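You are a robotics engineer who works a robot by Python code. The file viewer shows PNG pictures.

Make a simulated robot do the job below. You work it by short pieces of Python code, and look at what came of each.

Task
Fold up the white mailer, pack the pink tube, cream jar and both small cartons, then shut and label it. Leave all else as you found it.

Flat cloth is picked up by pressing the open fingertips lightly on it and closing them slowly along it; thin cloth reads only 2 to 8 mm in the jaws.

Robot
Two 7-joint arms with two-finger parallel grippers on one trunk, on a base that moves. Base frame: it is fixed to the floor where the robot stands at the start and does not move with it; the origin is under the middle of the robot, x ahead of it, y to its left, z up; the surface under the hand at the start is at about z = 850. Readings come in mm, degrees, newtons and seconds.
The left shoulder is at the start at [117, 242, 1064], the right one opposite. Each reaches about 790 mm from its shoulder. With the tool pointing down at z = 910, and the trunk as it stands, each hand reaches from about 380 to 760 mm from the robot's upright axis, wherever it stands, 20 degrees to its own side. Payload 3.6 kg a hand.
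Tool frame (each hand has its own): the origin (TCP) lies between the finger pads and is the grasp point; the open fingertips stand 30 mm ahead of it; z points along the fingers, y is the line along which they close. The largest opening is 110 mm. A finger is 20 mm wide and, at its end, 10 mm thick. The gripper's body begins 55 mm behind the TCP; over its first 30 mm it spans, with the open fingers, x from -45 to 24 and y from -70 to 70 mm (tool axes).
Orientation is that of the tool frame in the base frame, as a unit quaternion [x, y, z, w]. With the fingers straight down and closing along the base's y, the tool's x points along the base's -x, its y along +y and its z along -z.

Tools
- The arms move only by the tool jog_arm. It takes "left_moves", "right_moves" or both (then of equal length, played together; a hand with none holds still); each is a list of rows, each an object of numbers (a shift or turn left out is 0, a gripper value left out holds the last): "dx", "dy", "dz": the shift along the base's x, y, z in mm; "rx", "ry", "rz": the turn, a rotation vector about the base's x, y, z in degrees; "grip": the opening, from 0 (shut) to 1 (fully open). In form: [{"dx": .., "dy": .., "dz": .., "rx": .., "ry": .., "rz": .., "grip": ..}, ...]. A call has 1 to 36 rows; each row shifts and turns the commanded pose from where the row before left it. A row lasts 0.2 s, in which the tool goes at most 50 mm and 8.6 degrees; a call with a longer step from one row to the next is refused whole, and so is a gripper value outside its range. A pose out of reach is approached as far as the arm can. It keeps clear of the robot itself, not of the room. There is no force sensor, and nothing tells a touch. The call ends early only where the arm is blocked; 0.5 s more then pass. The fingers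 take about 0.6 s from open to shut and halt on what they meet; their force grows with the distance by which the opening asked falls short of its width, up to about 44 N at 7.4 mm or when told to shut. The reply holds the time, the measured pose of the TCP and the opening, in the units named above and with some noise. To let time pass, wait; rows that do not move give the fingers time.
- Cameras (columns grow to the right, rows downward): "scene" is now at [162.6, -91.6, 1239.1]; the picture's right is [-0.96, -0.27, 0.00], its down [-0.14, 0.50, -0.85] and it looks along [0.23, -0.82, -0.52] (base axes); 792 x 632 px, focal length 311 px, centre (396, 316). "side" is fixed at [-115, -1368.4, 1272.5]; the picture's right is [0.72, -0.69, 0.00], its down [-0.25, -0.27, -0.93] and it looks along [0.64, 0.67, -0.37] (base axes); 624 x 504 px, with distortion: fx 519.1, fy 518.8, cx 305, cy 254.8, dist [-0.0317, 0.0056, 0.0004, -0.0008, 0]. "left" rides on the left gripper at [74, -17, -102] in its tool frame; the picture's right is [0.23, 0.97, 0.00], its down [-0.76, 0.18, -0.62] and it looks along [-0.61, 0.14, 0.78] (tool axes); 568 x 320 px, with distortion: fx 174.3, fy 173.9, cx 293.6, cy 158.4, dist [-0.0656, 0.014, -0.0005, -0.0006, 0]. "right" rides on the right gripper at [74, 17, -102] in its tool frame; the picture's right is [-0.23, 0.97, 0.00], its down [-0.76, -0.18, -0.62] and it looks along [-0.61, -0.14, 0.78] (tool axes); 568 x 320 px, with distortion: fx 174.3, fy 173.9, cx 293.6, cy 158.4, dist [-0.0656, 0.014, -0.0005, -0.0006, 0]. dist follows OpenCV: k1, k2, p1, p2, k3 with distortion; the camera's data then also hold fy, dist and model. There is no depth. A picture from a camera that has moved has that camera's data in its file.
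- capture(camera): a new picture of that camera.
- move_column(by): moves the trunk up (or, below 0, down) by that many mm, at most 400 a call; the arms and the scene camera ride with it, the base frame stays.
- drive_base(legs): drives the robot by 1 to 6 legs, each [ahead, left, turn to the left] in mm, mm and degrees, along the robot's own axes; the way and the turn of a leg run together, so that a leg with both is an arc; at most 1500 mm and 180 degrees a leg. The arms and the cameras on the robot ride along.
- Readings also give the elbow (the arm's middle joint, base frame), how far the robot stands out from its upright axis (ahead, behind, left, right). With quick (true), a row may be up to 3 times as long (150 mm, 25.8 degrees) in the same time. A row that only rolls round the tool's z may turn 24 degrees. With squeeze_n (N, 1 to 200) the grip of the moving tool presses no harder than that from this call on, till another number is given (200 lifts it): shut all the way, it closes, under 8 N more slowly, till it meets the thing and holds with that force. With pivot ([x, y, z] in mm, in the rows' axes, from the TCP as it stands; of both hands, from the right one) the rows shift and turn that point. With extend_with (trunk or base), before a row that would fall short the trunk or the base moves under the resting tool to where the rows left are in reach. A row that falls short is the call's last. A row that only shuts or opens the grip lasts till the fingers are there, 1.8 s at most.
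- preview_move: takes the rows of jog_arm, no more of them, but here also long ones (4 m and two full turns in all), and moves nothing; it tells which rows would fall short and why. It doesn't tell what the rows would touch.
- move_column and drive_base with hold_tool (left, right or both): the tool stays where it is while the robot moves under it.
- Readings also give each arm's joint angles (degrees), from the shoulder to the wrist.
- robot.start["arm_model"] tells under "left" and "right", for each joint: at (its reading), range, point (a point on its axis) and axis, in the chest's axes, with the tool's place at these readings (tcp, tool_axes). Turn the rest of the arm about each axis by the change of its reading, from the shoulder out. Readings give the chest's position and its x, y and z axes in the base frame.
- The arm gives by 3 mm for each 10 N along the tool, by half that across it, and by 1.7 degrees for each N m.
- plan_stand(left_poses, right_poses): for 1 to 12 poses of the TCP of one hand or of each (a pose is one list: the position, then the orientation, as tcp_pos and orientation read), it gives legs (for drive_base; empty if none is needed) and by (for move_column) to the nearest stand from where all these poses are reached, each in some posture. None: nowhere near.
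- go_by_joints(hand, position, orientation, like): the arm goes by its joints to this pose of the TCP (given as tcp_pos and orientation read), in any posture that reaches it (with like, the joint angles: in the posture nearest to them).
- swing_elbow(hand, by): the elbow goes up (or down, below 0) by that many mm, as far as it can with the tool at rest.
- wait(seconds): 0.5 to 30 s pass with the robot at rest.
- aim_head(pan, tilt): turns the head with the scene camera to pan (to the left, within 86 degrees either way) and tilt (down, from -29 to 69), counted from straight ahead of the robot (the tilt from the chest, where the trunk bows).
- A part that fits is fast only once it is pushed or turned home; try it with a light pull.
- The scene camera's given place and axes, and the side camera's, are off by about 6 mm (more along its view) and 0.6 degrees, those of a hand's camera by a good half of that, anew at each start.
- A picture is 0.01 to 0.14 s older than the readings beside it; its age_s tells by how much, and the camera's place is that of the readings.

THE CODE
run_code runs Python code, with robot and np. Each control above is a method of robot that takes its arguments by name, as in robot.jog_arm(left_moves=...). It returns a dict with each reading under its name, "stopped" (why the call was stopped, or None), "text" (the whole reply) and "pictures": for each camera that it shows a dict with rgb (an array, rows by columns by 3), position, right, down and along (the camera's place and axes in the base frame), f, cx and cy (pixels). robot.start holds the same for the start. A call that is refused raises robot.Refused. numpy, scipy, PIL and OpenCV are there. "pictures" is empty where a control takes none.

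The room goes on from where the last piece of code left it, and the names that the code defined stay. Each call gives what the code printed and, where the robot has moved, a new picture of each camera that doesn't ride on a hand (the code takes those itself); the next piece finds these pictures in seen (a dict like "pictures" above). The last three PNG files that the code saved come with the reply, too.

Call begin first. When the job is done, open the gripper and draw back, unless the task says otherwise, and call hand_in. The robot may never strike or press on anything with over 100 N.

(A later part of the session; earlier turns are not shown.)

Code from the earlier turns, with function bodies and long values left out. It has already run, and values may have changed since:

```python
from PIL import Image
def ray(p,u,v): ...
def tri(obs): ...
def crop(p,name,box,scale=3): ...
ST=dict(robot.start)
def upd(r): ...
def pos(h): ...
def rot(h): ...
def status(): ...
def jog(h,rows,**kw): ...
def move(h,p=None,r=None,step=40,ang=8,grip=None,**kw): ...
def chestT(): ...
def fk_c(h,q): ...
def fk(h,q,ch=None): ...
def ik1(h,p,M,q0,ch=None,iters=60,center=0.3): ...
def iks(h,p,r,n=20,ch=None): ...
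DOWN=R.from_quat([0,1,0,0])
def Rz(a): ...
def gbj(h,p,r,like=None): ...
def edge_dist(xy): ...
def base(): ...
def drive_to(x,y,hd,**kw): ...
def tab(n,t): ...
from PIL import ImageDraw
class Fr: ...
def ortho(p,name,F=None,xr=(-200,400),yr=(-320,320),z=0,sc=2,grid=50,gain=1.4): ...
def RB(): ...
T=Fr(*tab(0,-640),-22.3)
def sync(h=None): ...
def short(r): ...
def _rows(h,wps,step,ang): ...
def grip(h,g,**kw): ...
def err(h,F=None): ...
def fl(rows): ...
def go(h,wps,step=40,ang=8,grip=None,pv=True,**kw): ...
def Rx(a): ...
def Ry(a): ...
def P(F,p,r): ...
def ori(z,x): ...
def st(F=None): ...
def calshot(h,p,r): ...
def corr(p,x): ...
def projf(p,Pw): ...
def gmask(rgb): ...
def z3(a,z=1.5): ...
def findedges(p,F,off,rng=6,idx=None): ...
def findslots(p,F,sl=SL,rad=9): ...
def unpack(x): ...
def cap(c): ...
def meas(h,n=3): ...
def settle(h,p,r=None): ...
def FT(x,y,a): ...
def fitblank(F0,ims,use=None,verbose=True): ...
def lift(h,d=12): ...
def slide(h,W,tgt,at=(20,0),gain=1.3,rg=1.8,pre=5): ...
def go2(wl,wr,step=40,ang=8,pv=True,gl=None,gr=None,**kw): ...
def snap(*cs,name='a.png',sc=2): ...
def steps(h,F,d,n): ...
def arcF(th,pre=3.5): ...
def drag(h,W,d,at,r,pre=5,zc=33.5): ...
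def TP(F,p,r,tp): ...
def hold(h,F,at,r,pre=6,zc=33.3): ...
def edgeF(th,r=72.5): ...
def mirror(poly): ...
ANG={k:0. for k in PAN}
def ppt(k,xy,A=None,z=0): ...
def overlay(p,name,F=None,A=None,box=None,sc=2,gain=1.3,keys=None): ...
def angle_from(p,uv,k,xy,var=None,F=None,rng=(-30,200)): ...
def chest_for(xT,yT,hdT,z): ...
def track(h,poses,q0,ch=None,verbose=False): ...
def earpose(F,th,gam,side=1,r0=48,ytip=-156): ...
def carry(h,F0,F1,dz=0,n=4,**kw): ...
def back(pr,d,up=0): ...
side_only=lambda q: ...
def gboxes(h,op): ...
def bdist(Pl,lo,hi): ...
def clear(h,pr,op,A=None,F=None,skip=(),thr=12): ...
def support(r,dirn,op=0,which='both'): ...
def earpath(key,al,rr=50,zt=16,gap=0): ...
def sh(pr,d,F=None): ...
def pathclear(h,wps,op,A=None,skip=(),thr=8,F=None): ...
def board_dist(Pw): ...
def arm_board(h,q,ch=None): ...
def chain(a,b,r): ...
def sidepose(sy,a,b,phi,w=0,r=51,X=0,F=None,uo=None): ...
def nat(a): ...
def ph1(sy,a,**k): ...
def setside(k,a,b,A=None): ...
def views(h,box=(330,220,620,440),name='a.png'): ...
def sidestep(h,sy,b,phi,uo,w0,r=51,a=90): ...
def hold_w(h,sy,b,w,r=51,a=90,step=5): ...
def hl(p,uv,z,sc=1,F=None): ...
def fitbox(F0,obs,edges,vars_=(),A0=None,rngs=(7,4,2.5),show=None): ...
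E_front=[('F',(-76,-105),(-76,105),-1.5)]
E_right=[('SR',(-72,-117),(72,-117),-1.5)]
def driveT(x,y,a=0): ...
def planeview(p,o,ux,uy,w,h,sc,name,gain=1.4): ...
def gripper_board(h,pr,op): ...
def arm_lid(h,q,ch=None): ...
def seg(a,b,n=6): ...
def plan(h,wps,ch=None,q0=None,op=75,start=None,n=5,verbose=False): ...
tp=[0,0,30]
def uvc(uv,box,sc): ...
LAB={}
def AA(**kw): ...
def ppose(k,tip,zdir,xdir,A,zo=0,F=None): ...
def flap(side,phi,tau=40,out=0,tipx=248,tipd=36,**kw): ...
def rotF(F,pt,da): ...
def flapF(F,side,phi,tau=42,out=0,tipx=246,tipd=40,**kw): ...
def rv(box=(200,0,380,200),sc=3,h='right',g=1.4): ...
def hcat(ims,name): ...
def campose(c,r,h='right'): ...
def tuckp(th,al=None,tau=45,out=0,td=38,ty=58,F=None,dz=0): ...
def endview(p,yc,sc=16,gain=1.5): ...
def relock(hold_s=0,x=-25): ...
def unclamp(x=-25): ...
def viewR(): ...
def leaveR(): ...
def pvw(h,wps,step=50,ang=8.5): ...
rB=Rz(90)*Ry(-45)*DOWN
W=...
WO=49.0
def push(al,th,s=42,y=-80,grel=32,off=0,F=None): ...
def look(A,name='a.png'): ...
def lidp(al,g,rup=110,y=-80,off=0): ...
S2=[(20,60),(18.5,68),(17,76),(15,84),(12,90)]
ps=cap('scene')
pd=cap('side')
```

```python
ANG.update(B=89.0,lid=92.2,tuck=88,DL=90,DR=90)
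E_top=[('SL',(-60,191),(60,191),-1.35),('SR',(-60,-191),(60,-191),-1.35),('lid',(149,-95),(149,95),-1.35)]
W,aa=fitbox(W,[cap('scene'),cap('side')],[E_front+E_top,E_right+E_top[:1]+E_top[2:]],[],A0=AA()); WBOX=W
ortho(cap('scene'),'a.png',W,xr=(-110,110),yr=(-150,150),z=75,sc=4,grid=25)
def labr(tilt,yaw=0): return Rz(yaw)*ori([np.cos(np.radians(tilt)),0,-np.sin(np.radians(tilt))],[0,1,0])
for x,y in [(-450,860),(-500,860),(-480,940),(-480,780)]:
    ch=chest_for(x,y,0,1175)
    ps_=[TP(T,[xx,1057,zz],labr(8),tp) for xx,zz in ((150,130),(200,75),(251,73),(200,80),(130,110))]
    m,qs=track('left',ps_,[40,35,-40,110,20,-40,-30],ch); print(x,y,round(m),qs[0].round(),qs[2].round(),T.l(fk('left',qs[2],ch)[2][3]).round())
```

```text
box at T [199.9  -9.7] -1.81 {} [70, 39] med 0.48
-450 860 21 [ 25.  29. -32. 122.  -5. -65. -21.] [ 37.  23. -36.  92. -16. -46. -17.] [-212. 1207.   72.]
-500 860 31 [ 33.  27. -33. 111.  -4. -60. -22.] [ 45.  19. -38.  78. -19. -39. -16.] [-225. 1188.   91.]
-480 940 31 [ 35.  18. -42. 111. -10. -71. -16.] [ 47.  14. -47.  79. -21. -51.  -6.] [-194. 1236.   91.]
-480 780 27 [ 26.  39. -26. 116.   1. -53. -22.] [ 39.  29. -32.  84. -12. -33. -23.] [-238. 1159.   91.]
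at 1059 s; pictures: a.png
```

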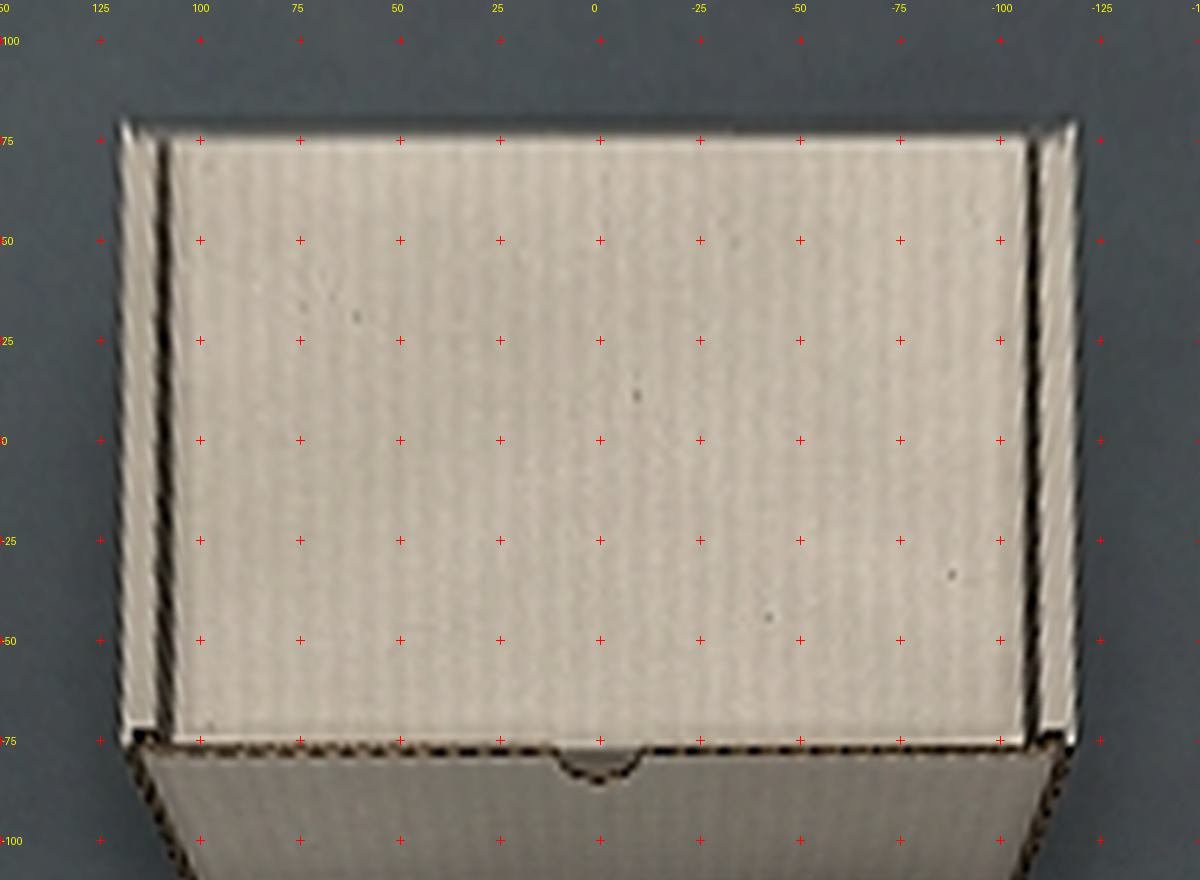

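```python
driveT(-480,-5,0); driveT(-480,880,0)
st()
cam_=lambda c,r: TP(T,c,r,[74,17,-102])
rv_=Ry(-12)*DOWN
pv=cam_([-5,468,150],rv_)
print(plan('right',[pv],op=0))
```

```text
robot at T [-484.   -7.] -0.3
robot at T [-483.  872.] 0.0
left tcp [ -56.8 1177.6  230.1] z [ 0.29 -0.18 -0.94] x [-0.8   0.49 -0.34] open 48.9 J [122  77 -97 126 126 -95  47] err [0. 0. 0.] [0. 0. 0.]
right tcp [-98.6 537.9 224.7] z [ 0.39  0.31 -0.87] x [-0.68 -0.54 -0.5 ] open 0.0 J [ 97  95 -73 134 123 -83  26] err [0. 0. 0.] [0. 0. 0.]
chest [-427.  872.  327.] t 1066.2
(18, -5, (22, 'tipA'), 300, array([ 76.,  58., -69.,  80., 102., -93.,  48.]))
at 1066 s; pictures: scene, side
```

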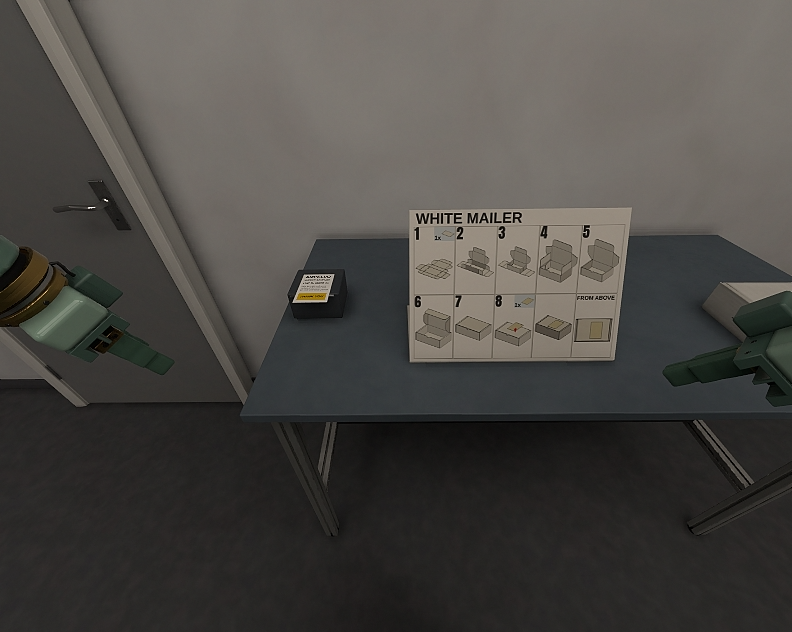

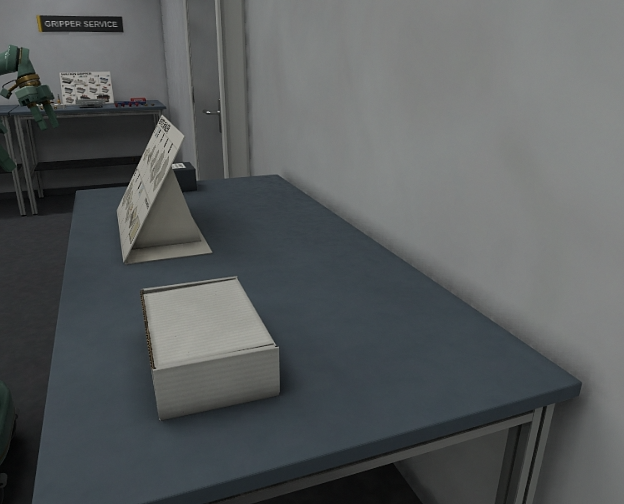

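```python
pv=cam_([-40,480,165],Ry(-25)*DOWN)
m=plan('right',[pv],op=0); print(m)
if m[0]>5 and m[2][0]>45:
    go('right',[pv]); upd(robot.wait(seconds=0.5)); pR=cap('right')
    ub=np.array([161,0,262.]); ub/=np.linalg.norm(ub)
    o=T.w(np.array([107,680,0.])+ub*140)
    planeview(pR,o,T.R.apply([0,-1,0]),-T.R.apply(ub),270,140,5.5,'a.png',1.3)
```

```text
(16, 31, (55, 'tipA'), 316, array([ 74.,  69., -67.,  99.,  92., -82.,  54.]))
at 1068 s; pictures: scene, side, a.png
```

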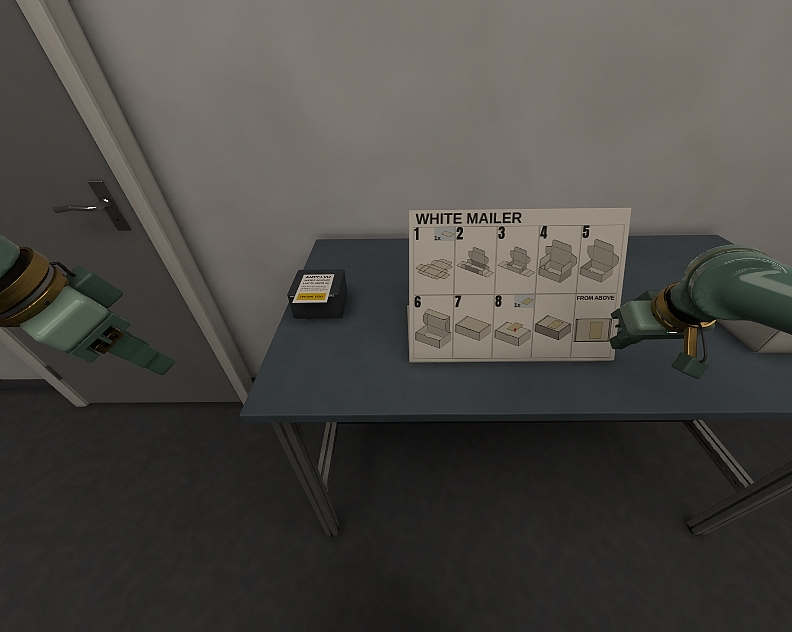

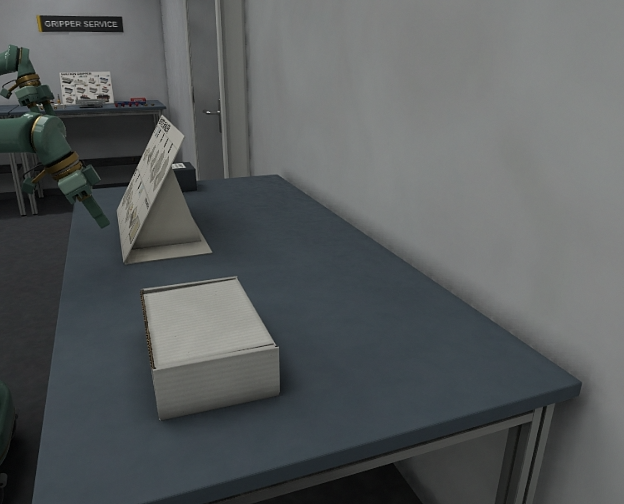

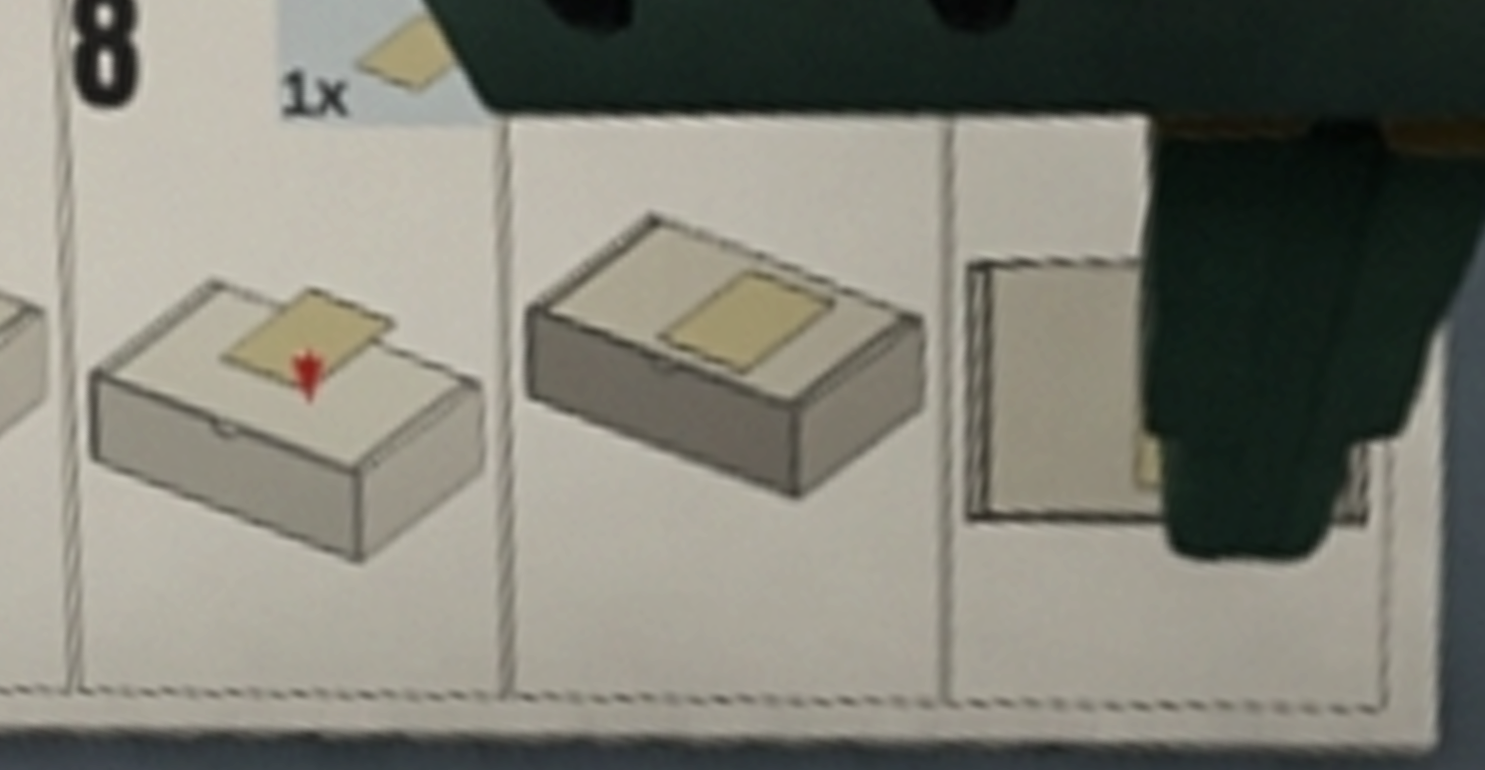

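```python
go('right',[TP(T,[-70,540,200],Rz(30)*Ry(-25)*DOWN,tp)])
wl=[TP(T,[40,1100,200],Rz(-65)*Ry(-25)*DOWN,tp),TP(T,[110,1070,180],labr(50,-10),tp),TP(T,[150,1057,130],labr(20),tp),TP(T,[170,1057,90],labr(8),tp)]
m=plan('left',wl,op=30,verbose=True,n=3); print(m)
```

```text
[100.  68. -75. 116. 127. -97.  30.] 28 [-265. 1391.  334.]
[ 96.  57. -72. 103. 130. -98.  10.] 34 [-216. 1360.  323.]
[ 94.  53. -72. 108. 108. -95.   1.] 36 [-198. 1345.  315.]
[ 89.  50. -73. 113.  83. -91. -10.] 31 [-186. 1332.  294.]
[ 78.  49. -73. 117.  53. -85.   0.] 27 [-192. 1327.  252.]
[ 66.  44. -73. 114.  23. -81.  11.] 30 [-199. 1309.  200.]
[ 60.  42. -72. 110.   8. -75.  14.] 34 [-208. 1302.  176.]
[ 55.  40. -71. 104.  -8. -69.  18.] 40 [-216. 1291.  153.]
(27, 158, (182, 'blk'), 903, array([ 55.,  40., -71., 104.,  -8., -69.,  18.]))
at 1070 s; pictures: scene, side
```

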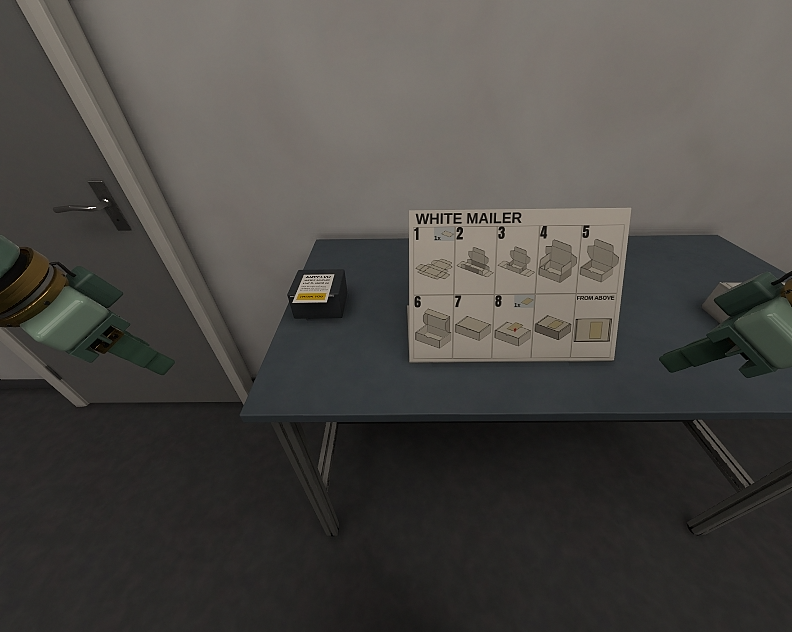

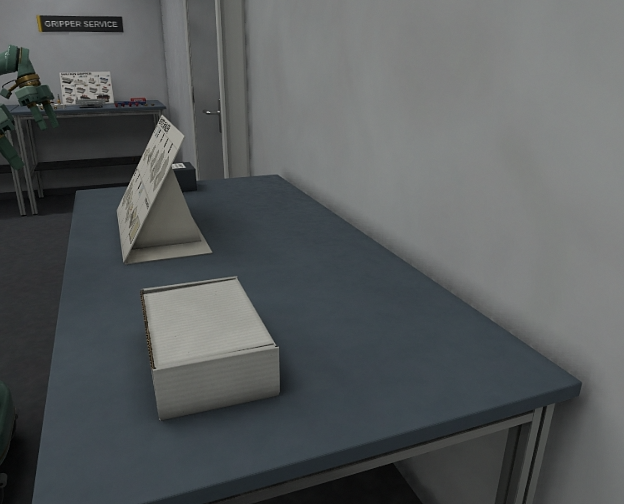

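```python
go('left',wl[:3],grip=30/110); upd(robot.wait(seconds=0.5)); pA=cap('left')
go('left',[TP(T,[205,1057,74],labr(8),tp)],step=20); upd(robot.wait(seconds=0.5)); pB=cap('left'); st()
def lov(p,sc=2,box=None,gain=1.3,L=None):
    im=Image.fromarray(np.clip(p['rgb']*gain,0,255).astype('uint8')); box=box or (0,0,im.width,im.height); im=im.crop(box); im=im.resize((int(im.width*sc),int(im.height*sc)),Image.LANCZOS); D=ImageDraw.Draw(im)
    for k in ('FL','FR','BR','BL','plateL','plateR'):
        u=(projf(p,T.w(LAB[k])[None])[0]+.5-box[:2])*sc; D.ellipse([u[0]-3,u[1]-3,u[0]+3,u[1]+3],outline=(255,0,0))
    return im
lov(pA,2).save('a.png'); lov(pB,2).save('b.png'); pS3=cap('scene'); lov(pS3,8,(270,250,370,350)).save('c.png')
```

```text
left tcp [ 177.1 1055.    75.9] z [ 0.99 -0.   -0.14] x [0. 1. 0.] open 30.0 J [ 76  37 -98  93  -4 -71  39] err [ 1.8 -2.  -2.3] [ 0.1  0.1 -0.1]
right tcp [-81.1 531.6 230. ] z [ 0.36  0.21 -0.91] x [-0.79 -0.45 -0.42] open 0.0 J [ 98  88 -72 131 124 -94  42] err [-0.1 -2.1  2.8] [ 0.   0.1 -0.2]
chest [-426.  872.  326.] t 1076.2
at 1076 s; pictures: scene, side, a.png, b.png, c.png
```

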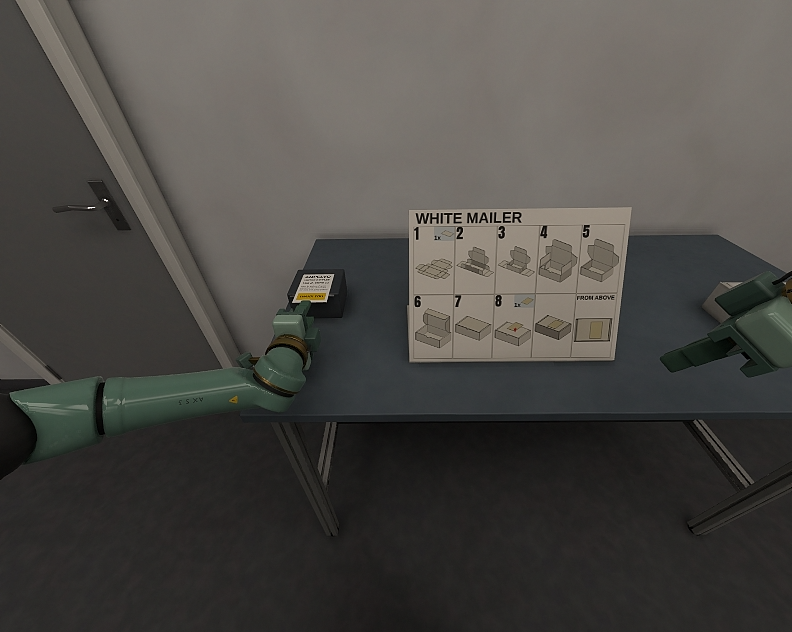

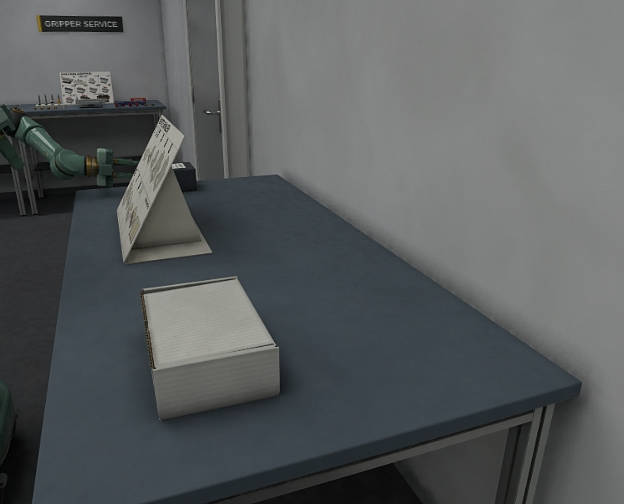

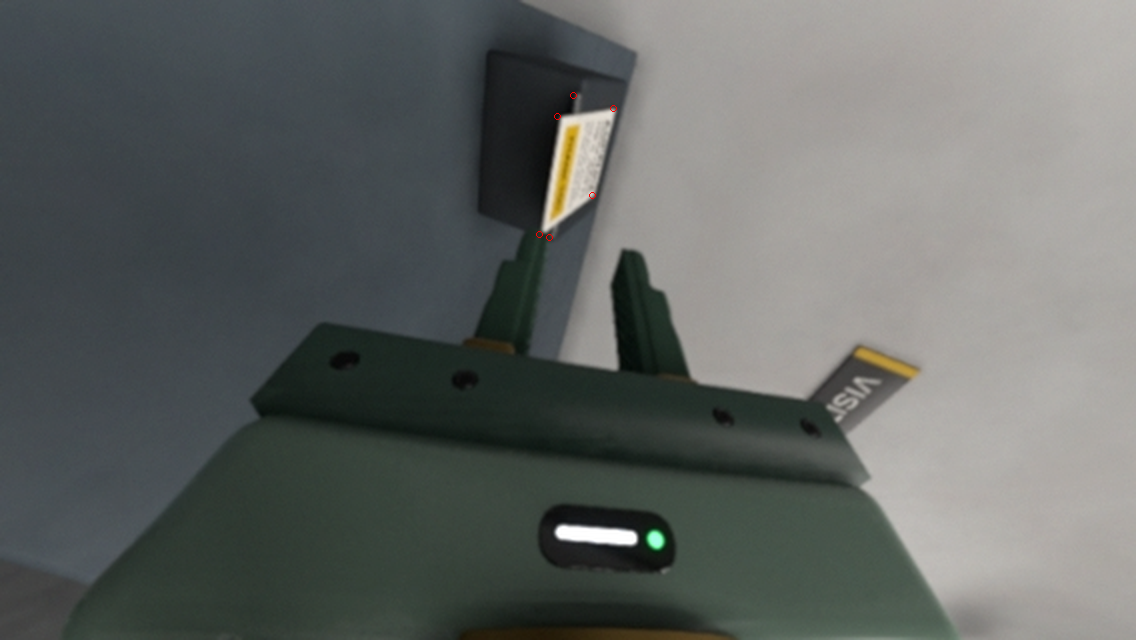

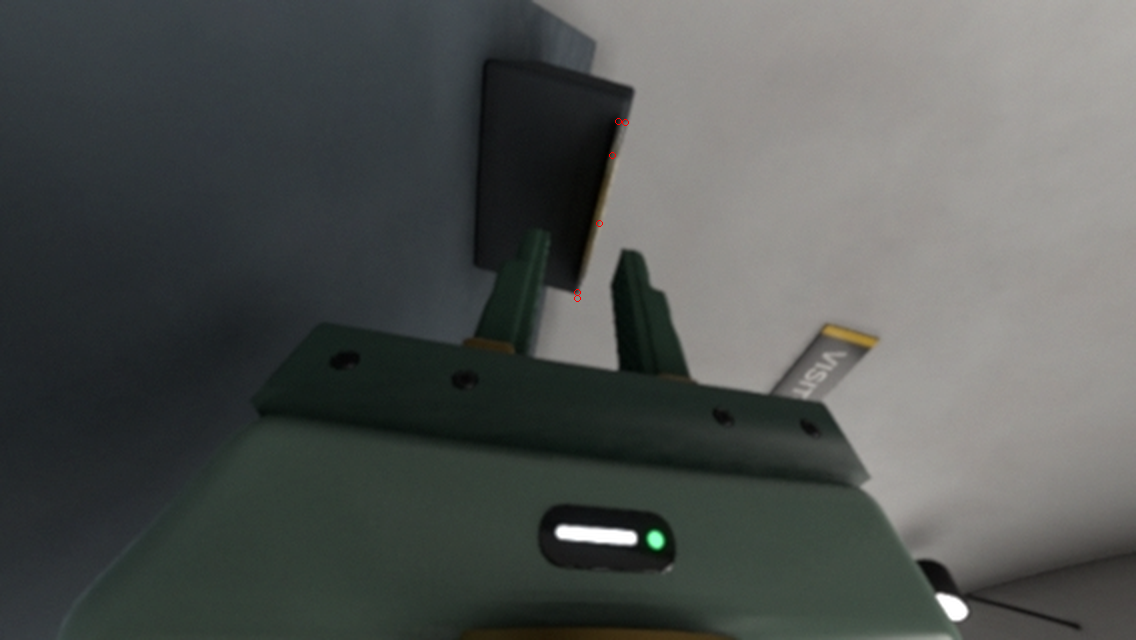

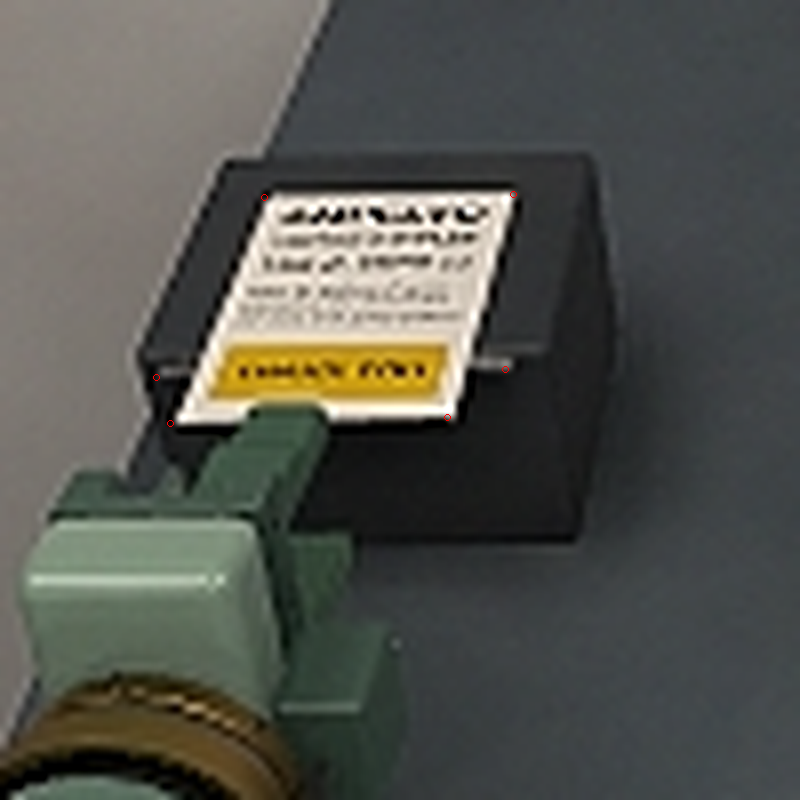

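```python
go('left',[TP(T,[222,1057.5,74.5],labr(4),tp)],step=10)
go('left',[TP(T,[248,1057.5,74.5],labr(4),tp)],step=7); upd(robot.wait(seconds=0.5))
print(T.l(pos('left')+rot('left').apply(tp)).round(1))
hcat([lov(cap('left'),4,(210,0,400,200)),lov(cap('scene'),8,(270,250,370,350))],'a.png')
```

```text
[ 249.5 1056.7   73.1]
at 1079 s; pictures: scene, side, a.png
```

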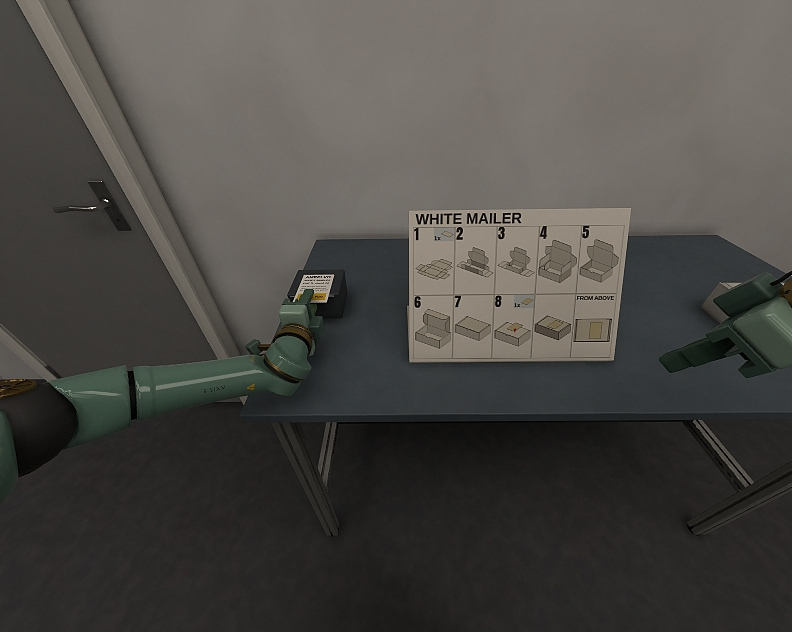

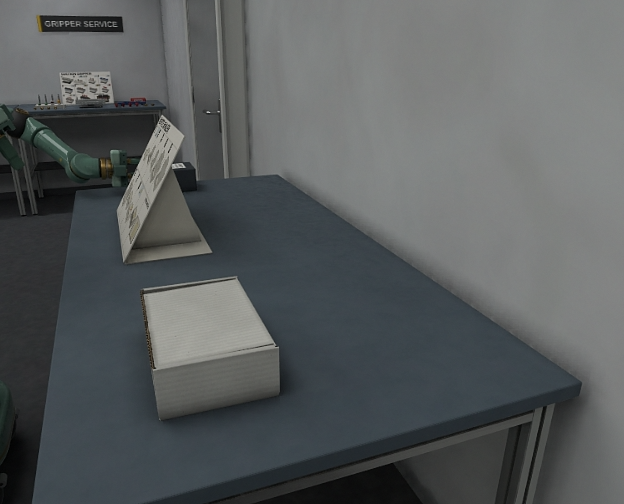

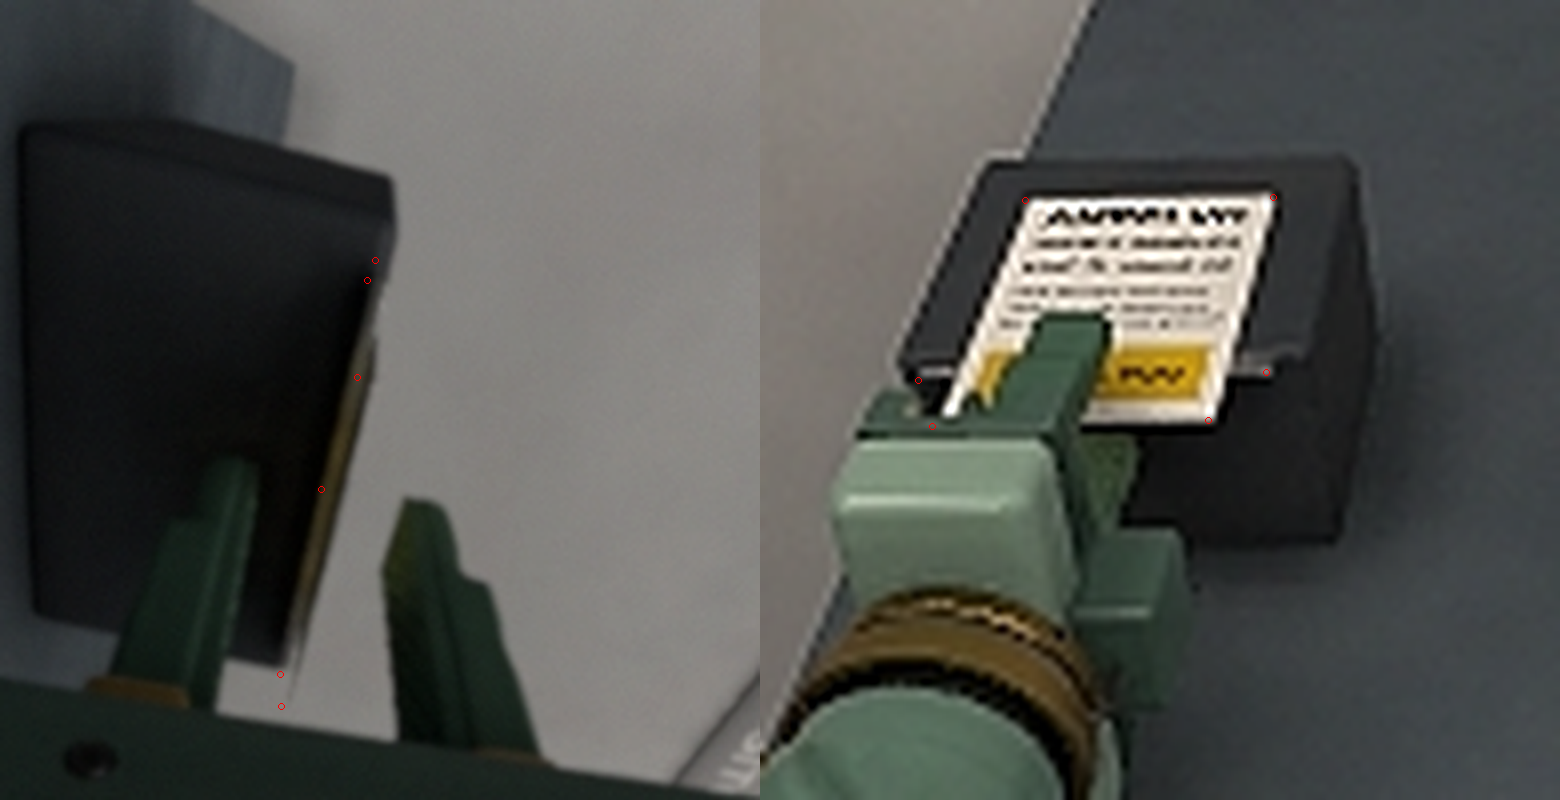

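```python
go('left',[TP(T,[248,1057.5,76],labr(4),tp)],step=7)
print(grip('left',8/110)); i0=lov(cap('left'),3,(230,30,380,200))
print(grip('left',0)); i1=lov(cap('left'),3,(230,30,380,200))
GRIPPOSE=(pos('left').copy(),rot('left')); print(T.l(pos('left')+rot('left').apply(tp)).round(1))
go('left',[TP(T,[238,1057.5,79],labr(4),tp)],step=2); print(err('left'))
hcat([i0,i1,lov(cap('left'),3,(230,30,380,200))],'a.png'); lov(cap('scene'),8,(270,250,370,350)).save('b.png')
```

```text
8.1
0.0
[ 248.7 1055.9   77.5]
(array([ 1.7, -1.5, -1. ]), array([ 0. , -0.4, -0.1]))
at 1082 s; pictures: scene, side, a.png, b.png
```

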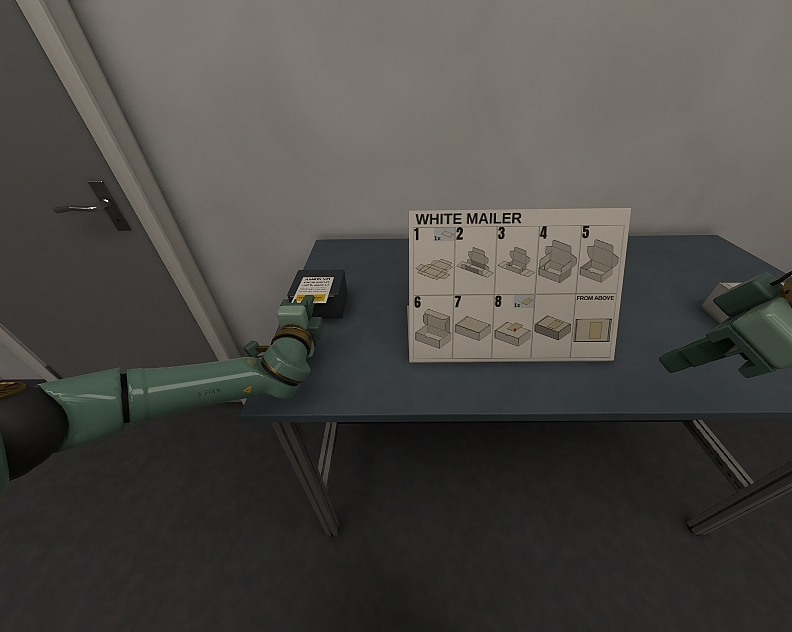

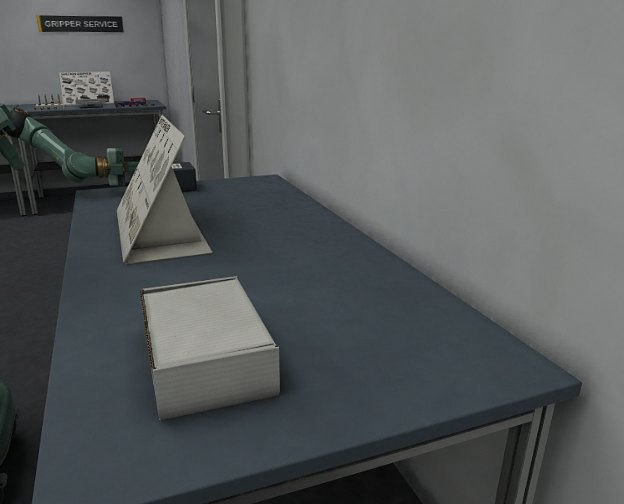

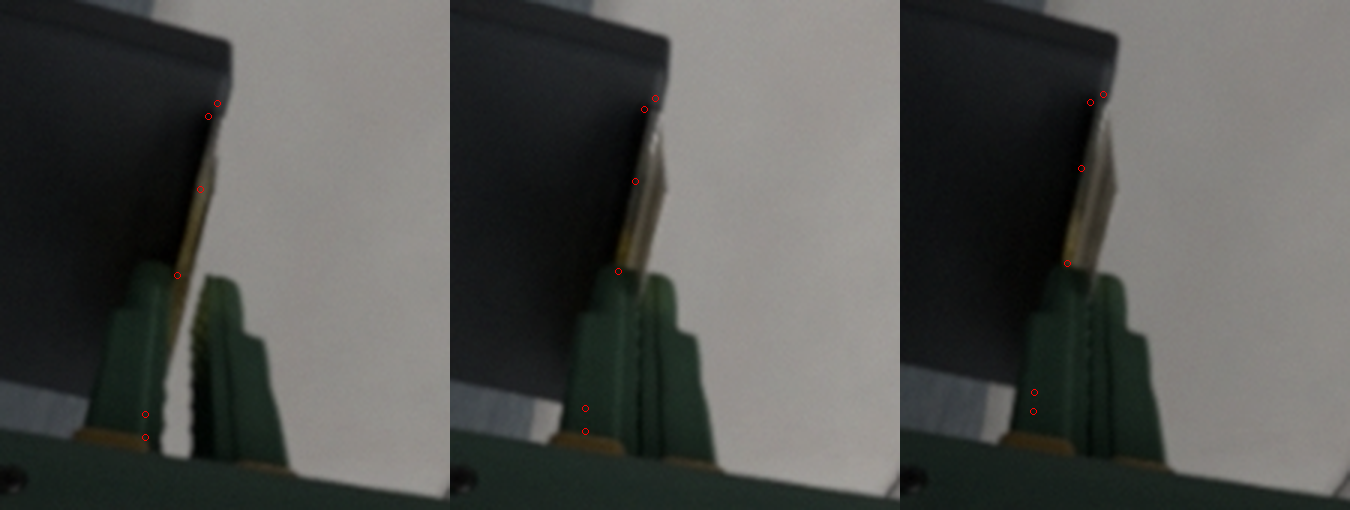

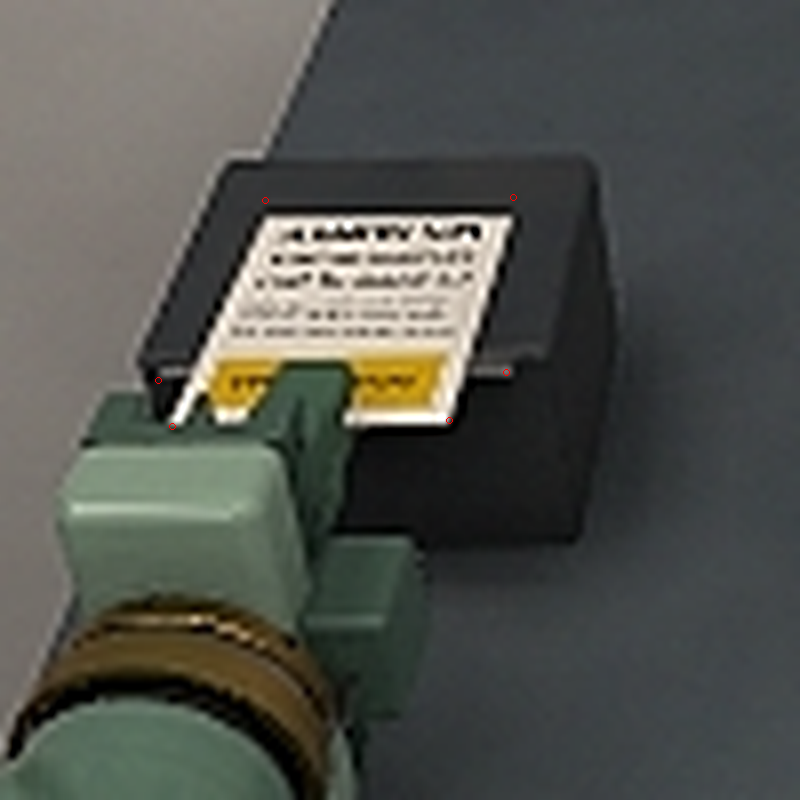

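```python
go('left',[TP(T,[225,1057.5,95],labr(2),tp),TP(T,[200,1057.5,140],labr(0),tp)],step=8)
upd(robot.wait(seconds=1))
pL=cap('left'); ps=cap('scene'); pd=cap('side')
hcat([lov(pL,3,(180,0,400,220)),lov(ps,6,(250,230,370,350))],'a.png'); crop(pd,'b.png',(90,110,230,210),7)
```

```text
at 1086 s; pictures: scene, side, a.png, b.png
```

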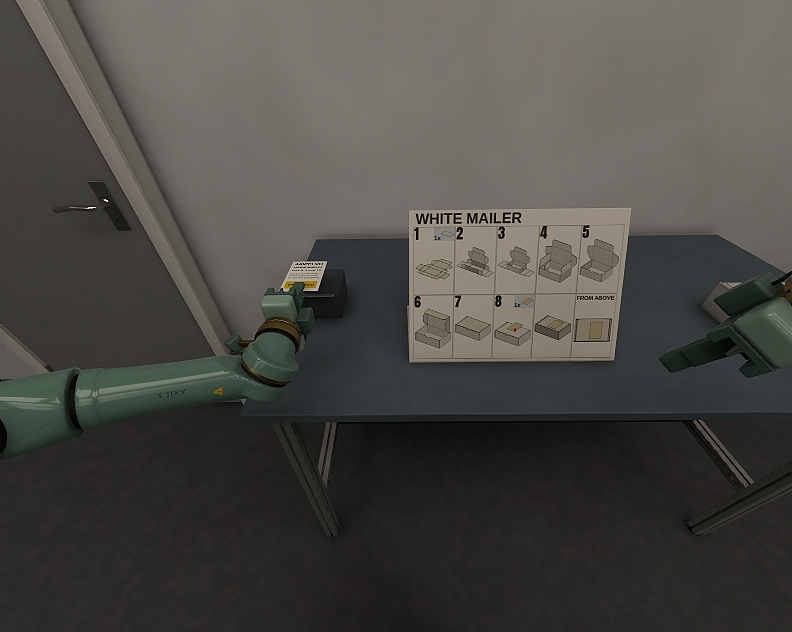

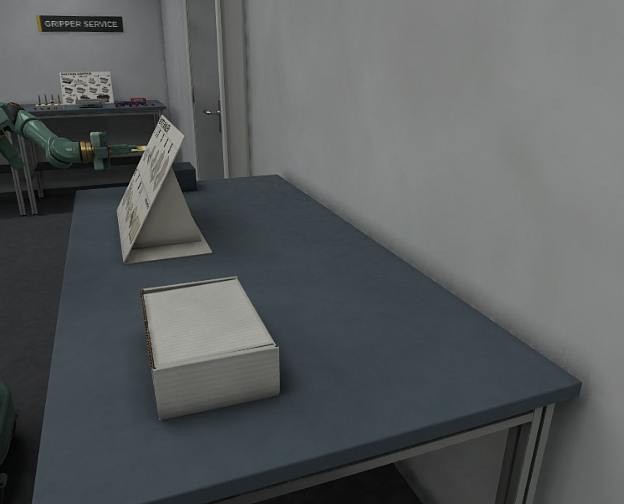

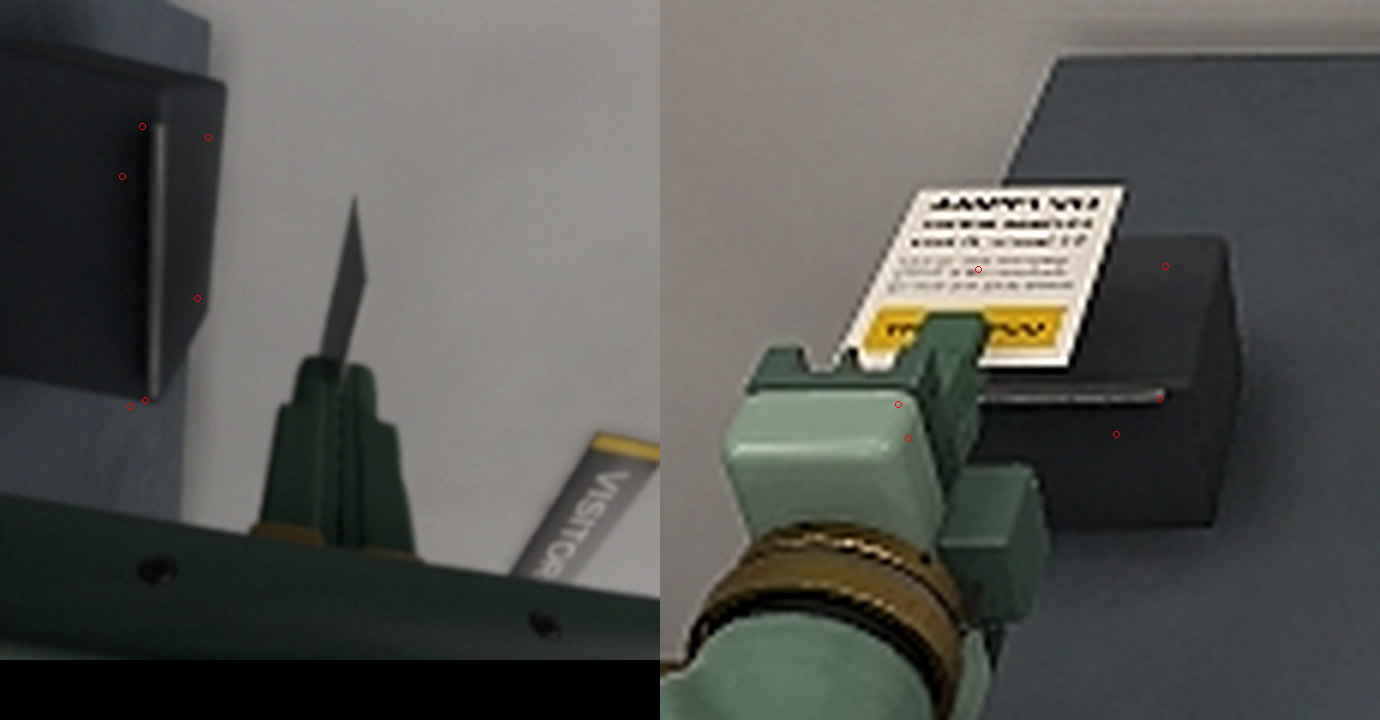

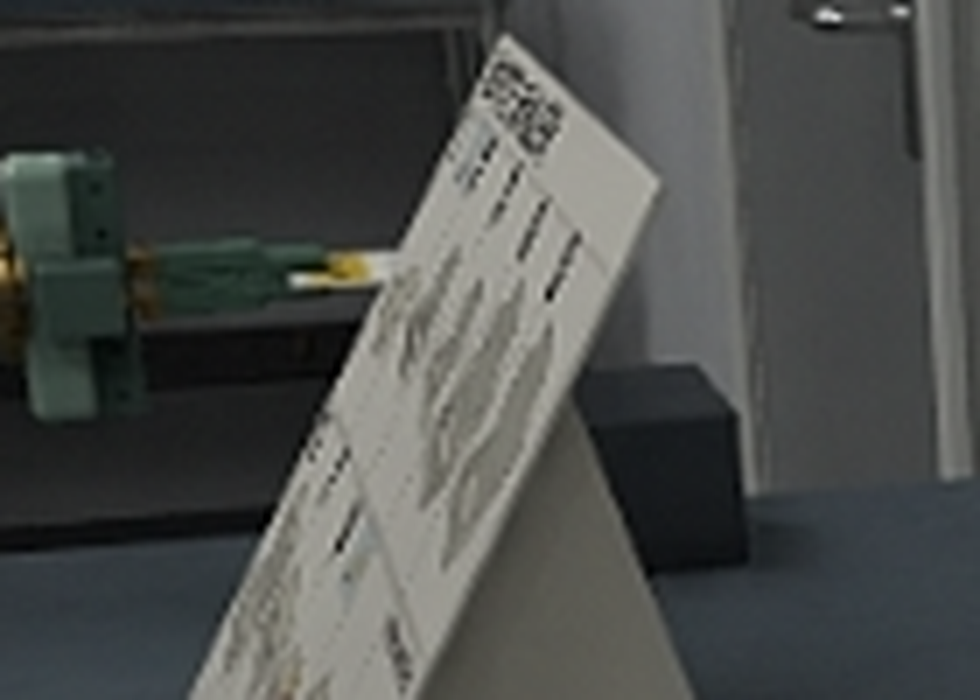

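```python
def inplane(p,u,v,pr):
    o,d=ray(p,u,v); ol=pr[1].inv().apply(o-pr[0]); dl=pr[1].inv().apply(d); return (ol-dl*ol[1]/dl[1]).round(1)
pr=(pos('left'),rot('left'))
for uv in [(260,187),(467,186),(408,366)]: print(inplane(ps,*uvc(uv,(250,230),6),pr))
X,e=tri([(ps,*uvc((260,187),(250,230),6)),(pL,*uvc((355,193),(180,0),3))]); print(pr[1].inv().apply(X-pr[0]).round(1),e)
qL=ST['left_joint angles']
for x,y in [(-400,-60),(-430,-60),(-400,-120),(-380,-100)]:
    ch=chest_for(x,y,0,1175)
    m,qs=track('left',[TP(W,[-39,-20,zz],labr(8),tp) for zz in (140,110,88)]+[TP(W,[-85,-20,95],labr(8),tp)],[55,20,-60,100,0,-70,10],ch)
    m2,q2=track('right',[TP(W,[62,-20,zz],Rz(90)*Ry(-20)*DOWN,tp) for zz in (140,110,78)],[85,30,-65,70,120,-100,0],ch)
    print(x,y,round(m),qs[2].round(),T.l(fk('left',qs[2],ch)[2][3]).round(),'|',round(m2),q2[-1].round())
```

```text
[ 35.9   0.  125.1]
[-41.1   0.  124. ]
[-40.4   0.    9. ]
[ 37.    0.8 125.4] [1.421422692366935, 1.421422692366744]
-400 -60 25 [ 35.  14. -61. 111. -19. -85.   2.] [-173.  235.   50.] | -9 [ 94. -18. -27.   4.  73. -97. -41.]
-430 -60 29 [ 40.  15. -62. 106. -16. -83.   4.] [-179.  235.   64.] | -45 [  84.  -13.  -20.   25.   64. -107.  -31.]
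-400 -120 18 [ 32.  24. -57. 118. -17. -80.   0.] [-190.  228.   57.] | -34 [  81.  -16.  -33.   33.   74. -105.  -22.]
-380 -100 17 [ 30.  21. -58. 119. -20. -82.  -1.] [-181.  230.   45.] | -4 [ 90. -17. -45.  16.  89. -99. -30.]
at 1086 s; pictures: none, as the robot has not moved
```

```python
rN=Rz(60)*Ry(-25)*DOWN
for x,y in [(-400,0),(-400,50),(-370,0),(-370,50),(-350,20)]:
    ch=chest_for(x,y,0,1175)
    m,qs=track('left',[TP(W,[-39,-20,zz],labr(8),tp) for zz in (140,110,88)]+[TP(W,[-85,-20,95],labr(8),tp)],[55,20,-60,100,0,-70,10],ch)
    m2,q2=track('right',[TP(W,[62,-20,zz],rN,tp) for zz in (140,110,78)],[85,30,-65,70,120,-100,0],ch)
    print(x,y,round(m),qs[2].round(),T.l(fk('left',qs[2],ch)[2][3]).round(),'|',round(m2),q2[-1].round())
```

```text
-400 0 27 [ 40.   6. -67. 102. -19. -90.   6.] [-152.  245.   57.] | 35 [ 82.  12. -63.  60.  97. -91.  10.]
-400 50 20 [ 44.  -2. -72.  93. -17. -94.  12.] [-134.  254.   72.] | 42 [ 80.  19. -61.  64.  99. -93.   8.]
-370 0 26 [ 34.   5. -66. 107. -22. -91.   4.] [-147.  243.   42.] | 40 [ 81.  17. -66.  72.  98. -90.  17.]
-370 50 19 [ 39.  -2. -71.  98. -21. -96.   9.] [-128.  252.   56.] | 47 [ 80.  24. -65.  76. 101. -91.  14.]
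-350 20 22 [ 32.   2. -68. 106. -25. -93.   4.] [-138.  245.   38.] | 46 [ 81.  23. -68.  81.  99. -90.  21.]
at 1086 s; pictures: none, as the robot has not moved
```

```python
driveT(-690,872,0); driveT(-690,10,0)
B_=RB()
wl=[TP(B_,[560,60,160],labr(8),tp)]
print(plan('left',wl,op=0,verbose=True,n=4))
go('left',wl,step=25)
driveT(-400,10,0); st(W)
print(T.l(ST['left_elbow']).round())
```

```text
robot at T [-688.  871.] -0.2
robot at T [-700.   29.] -0.9
[ 59.  36. -72. 109.  -6. -79.  18.] 35 [-404.  424.  157.]
[ 54.  30. -68. 116.  -1. -91.  13.] 28 [-409.  395.  129.]
[  47.   21.  -65.  121.    0. -102.    7.] 23 [-420.  349.   96.]
(23, 294, (321, 'tipB'), 184, array([  47.,   21.,  -65.,  121.,    0., -102.,    7.]))
robot at T [-390.   12.] 0.5
left tcp [-69.3  84.4 164.9] z [ 0.99  0.04 -0.14] x [-0.04  1.   -0.  ] open 0.0 J [  67   26  -85  121   17 -114   32] err [0. 0. 0.] [0. 0. 0.]
right tcp [-180.7 -322.   229.7] z [ 0.36  0.22 -0.91] x [-0.77 -0.48 -0.42] open 0.0 J [ 98  88 -72 131 124 -94  42] err [0. 0. 0.] [0. 0. 0.]
chest [-540.    4.  327.] t 1098.8
[-72. 363. 172.]
at 1099 s; pictures: scene, side
```

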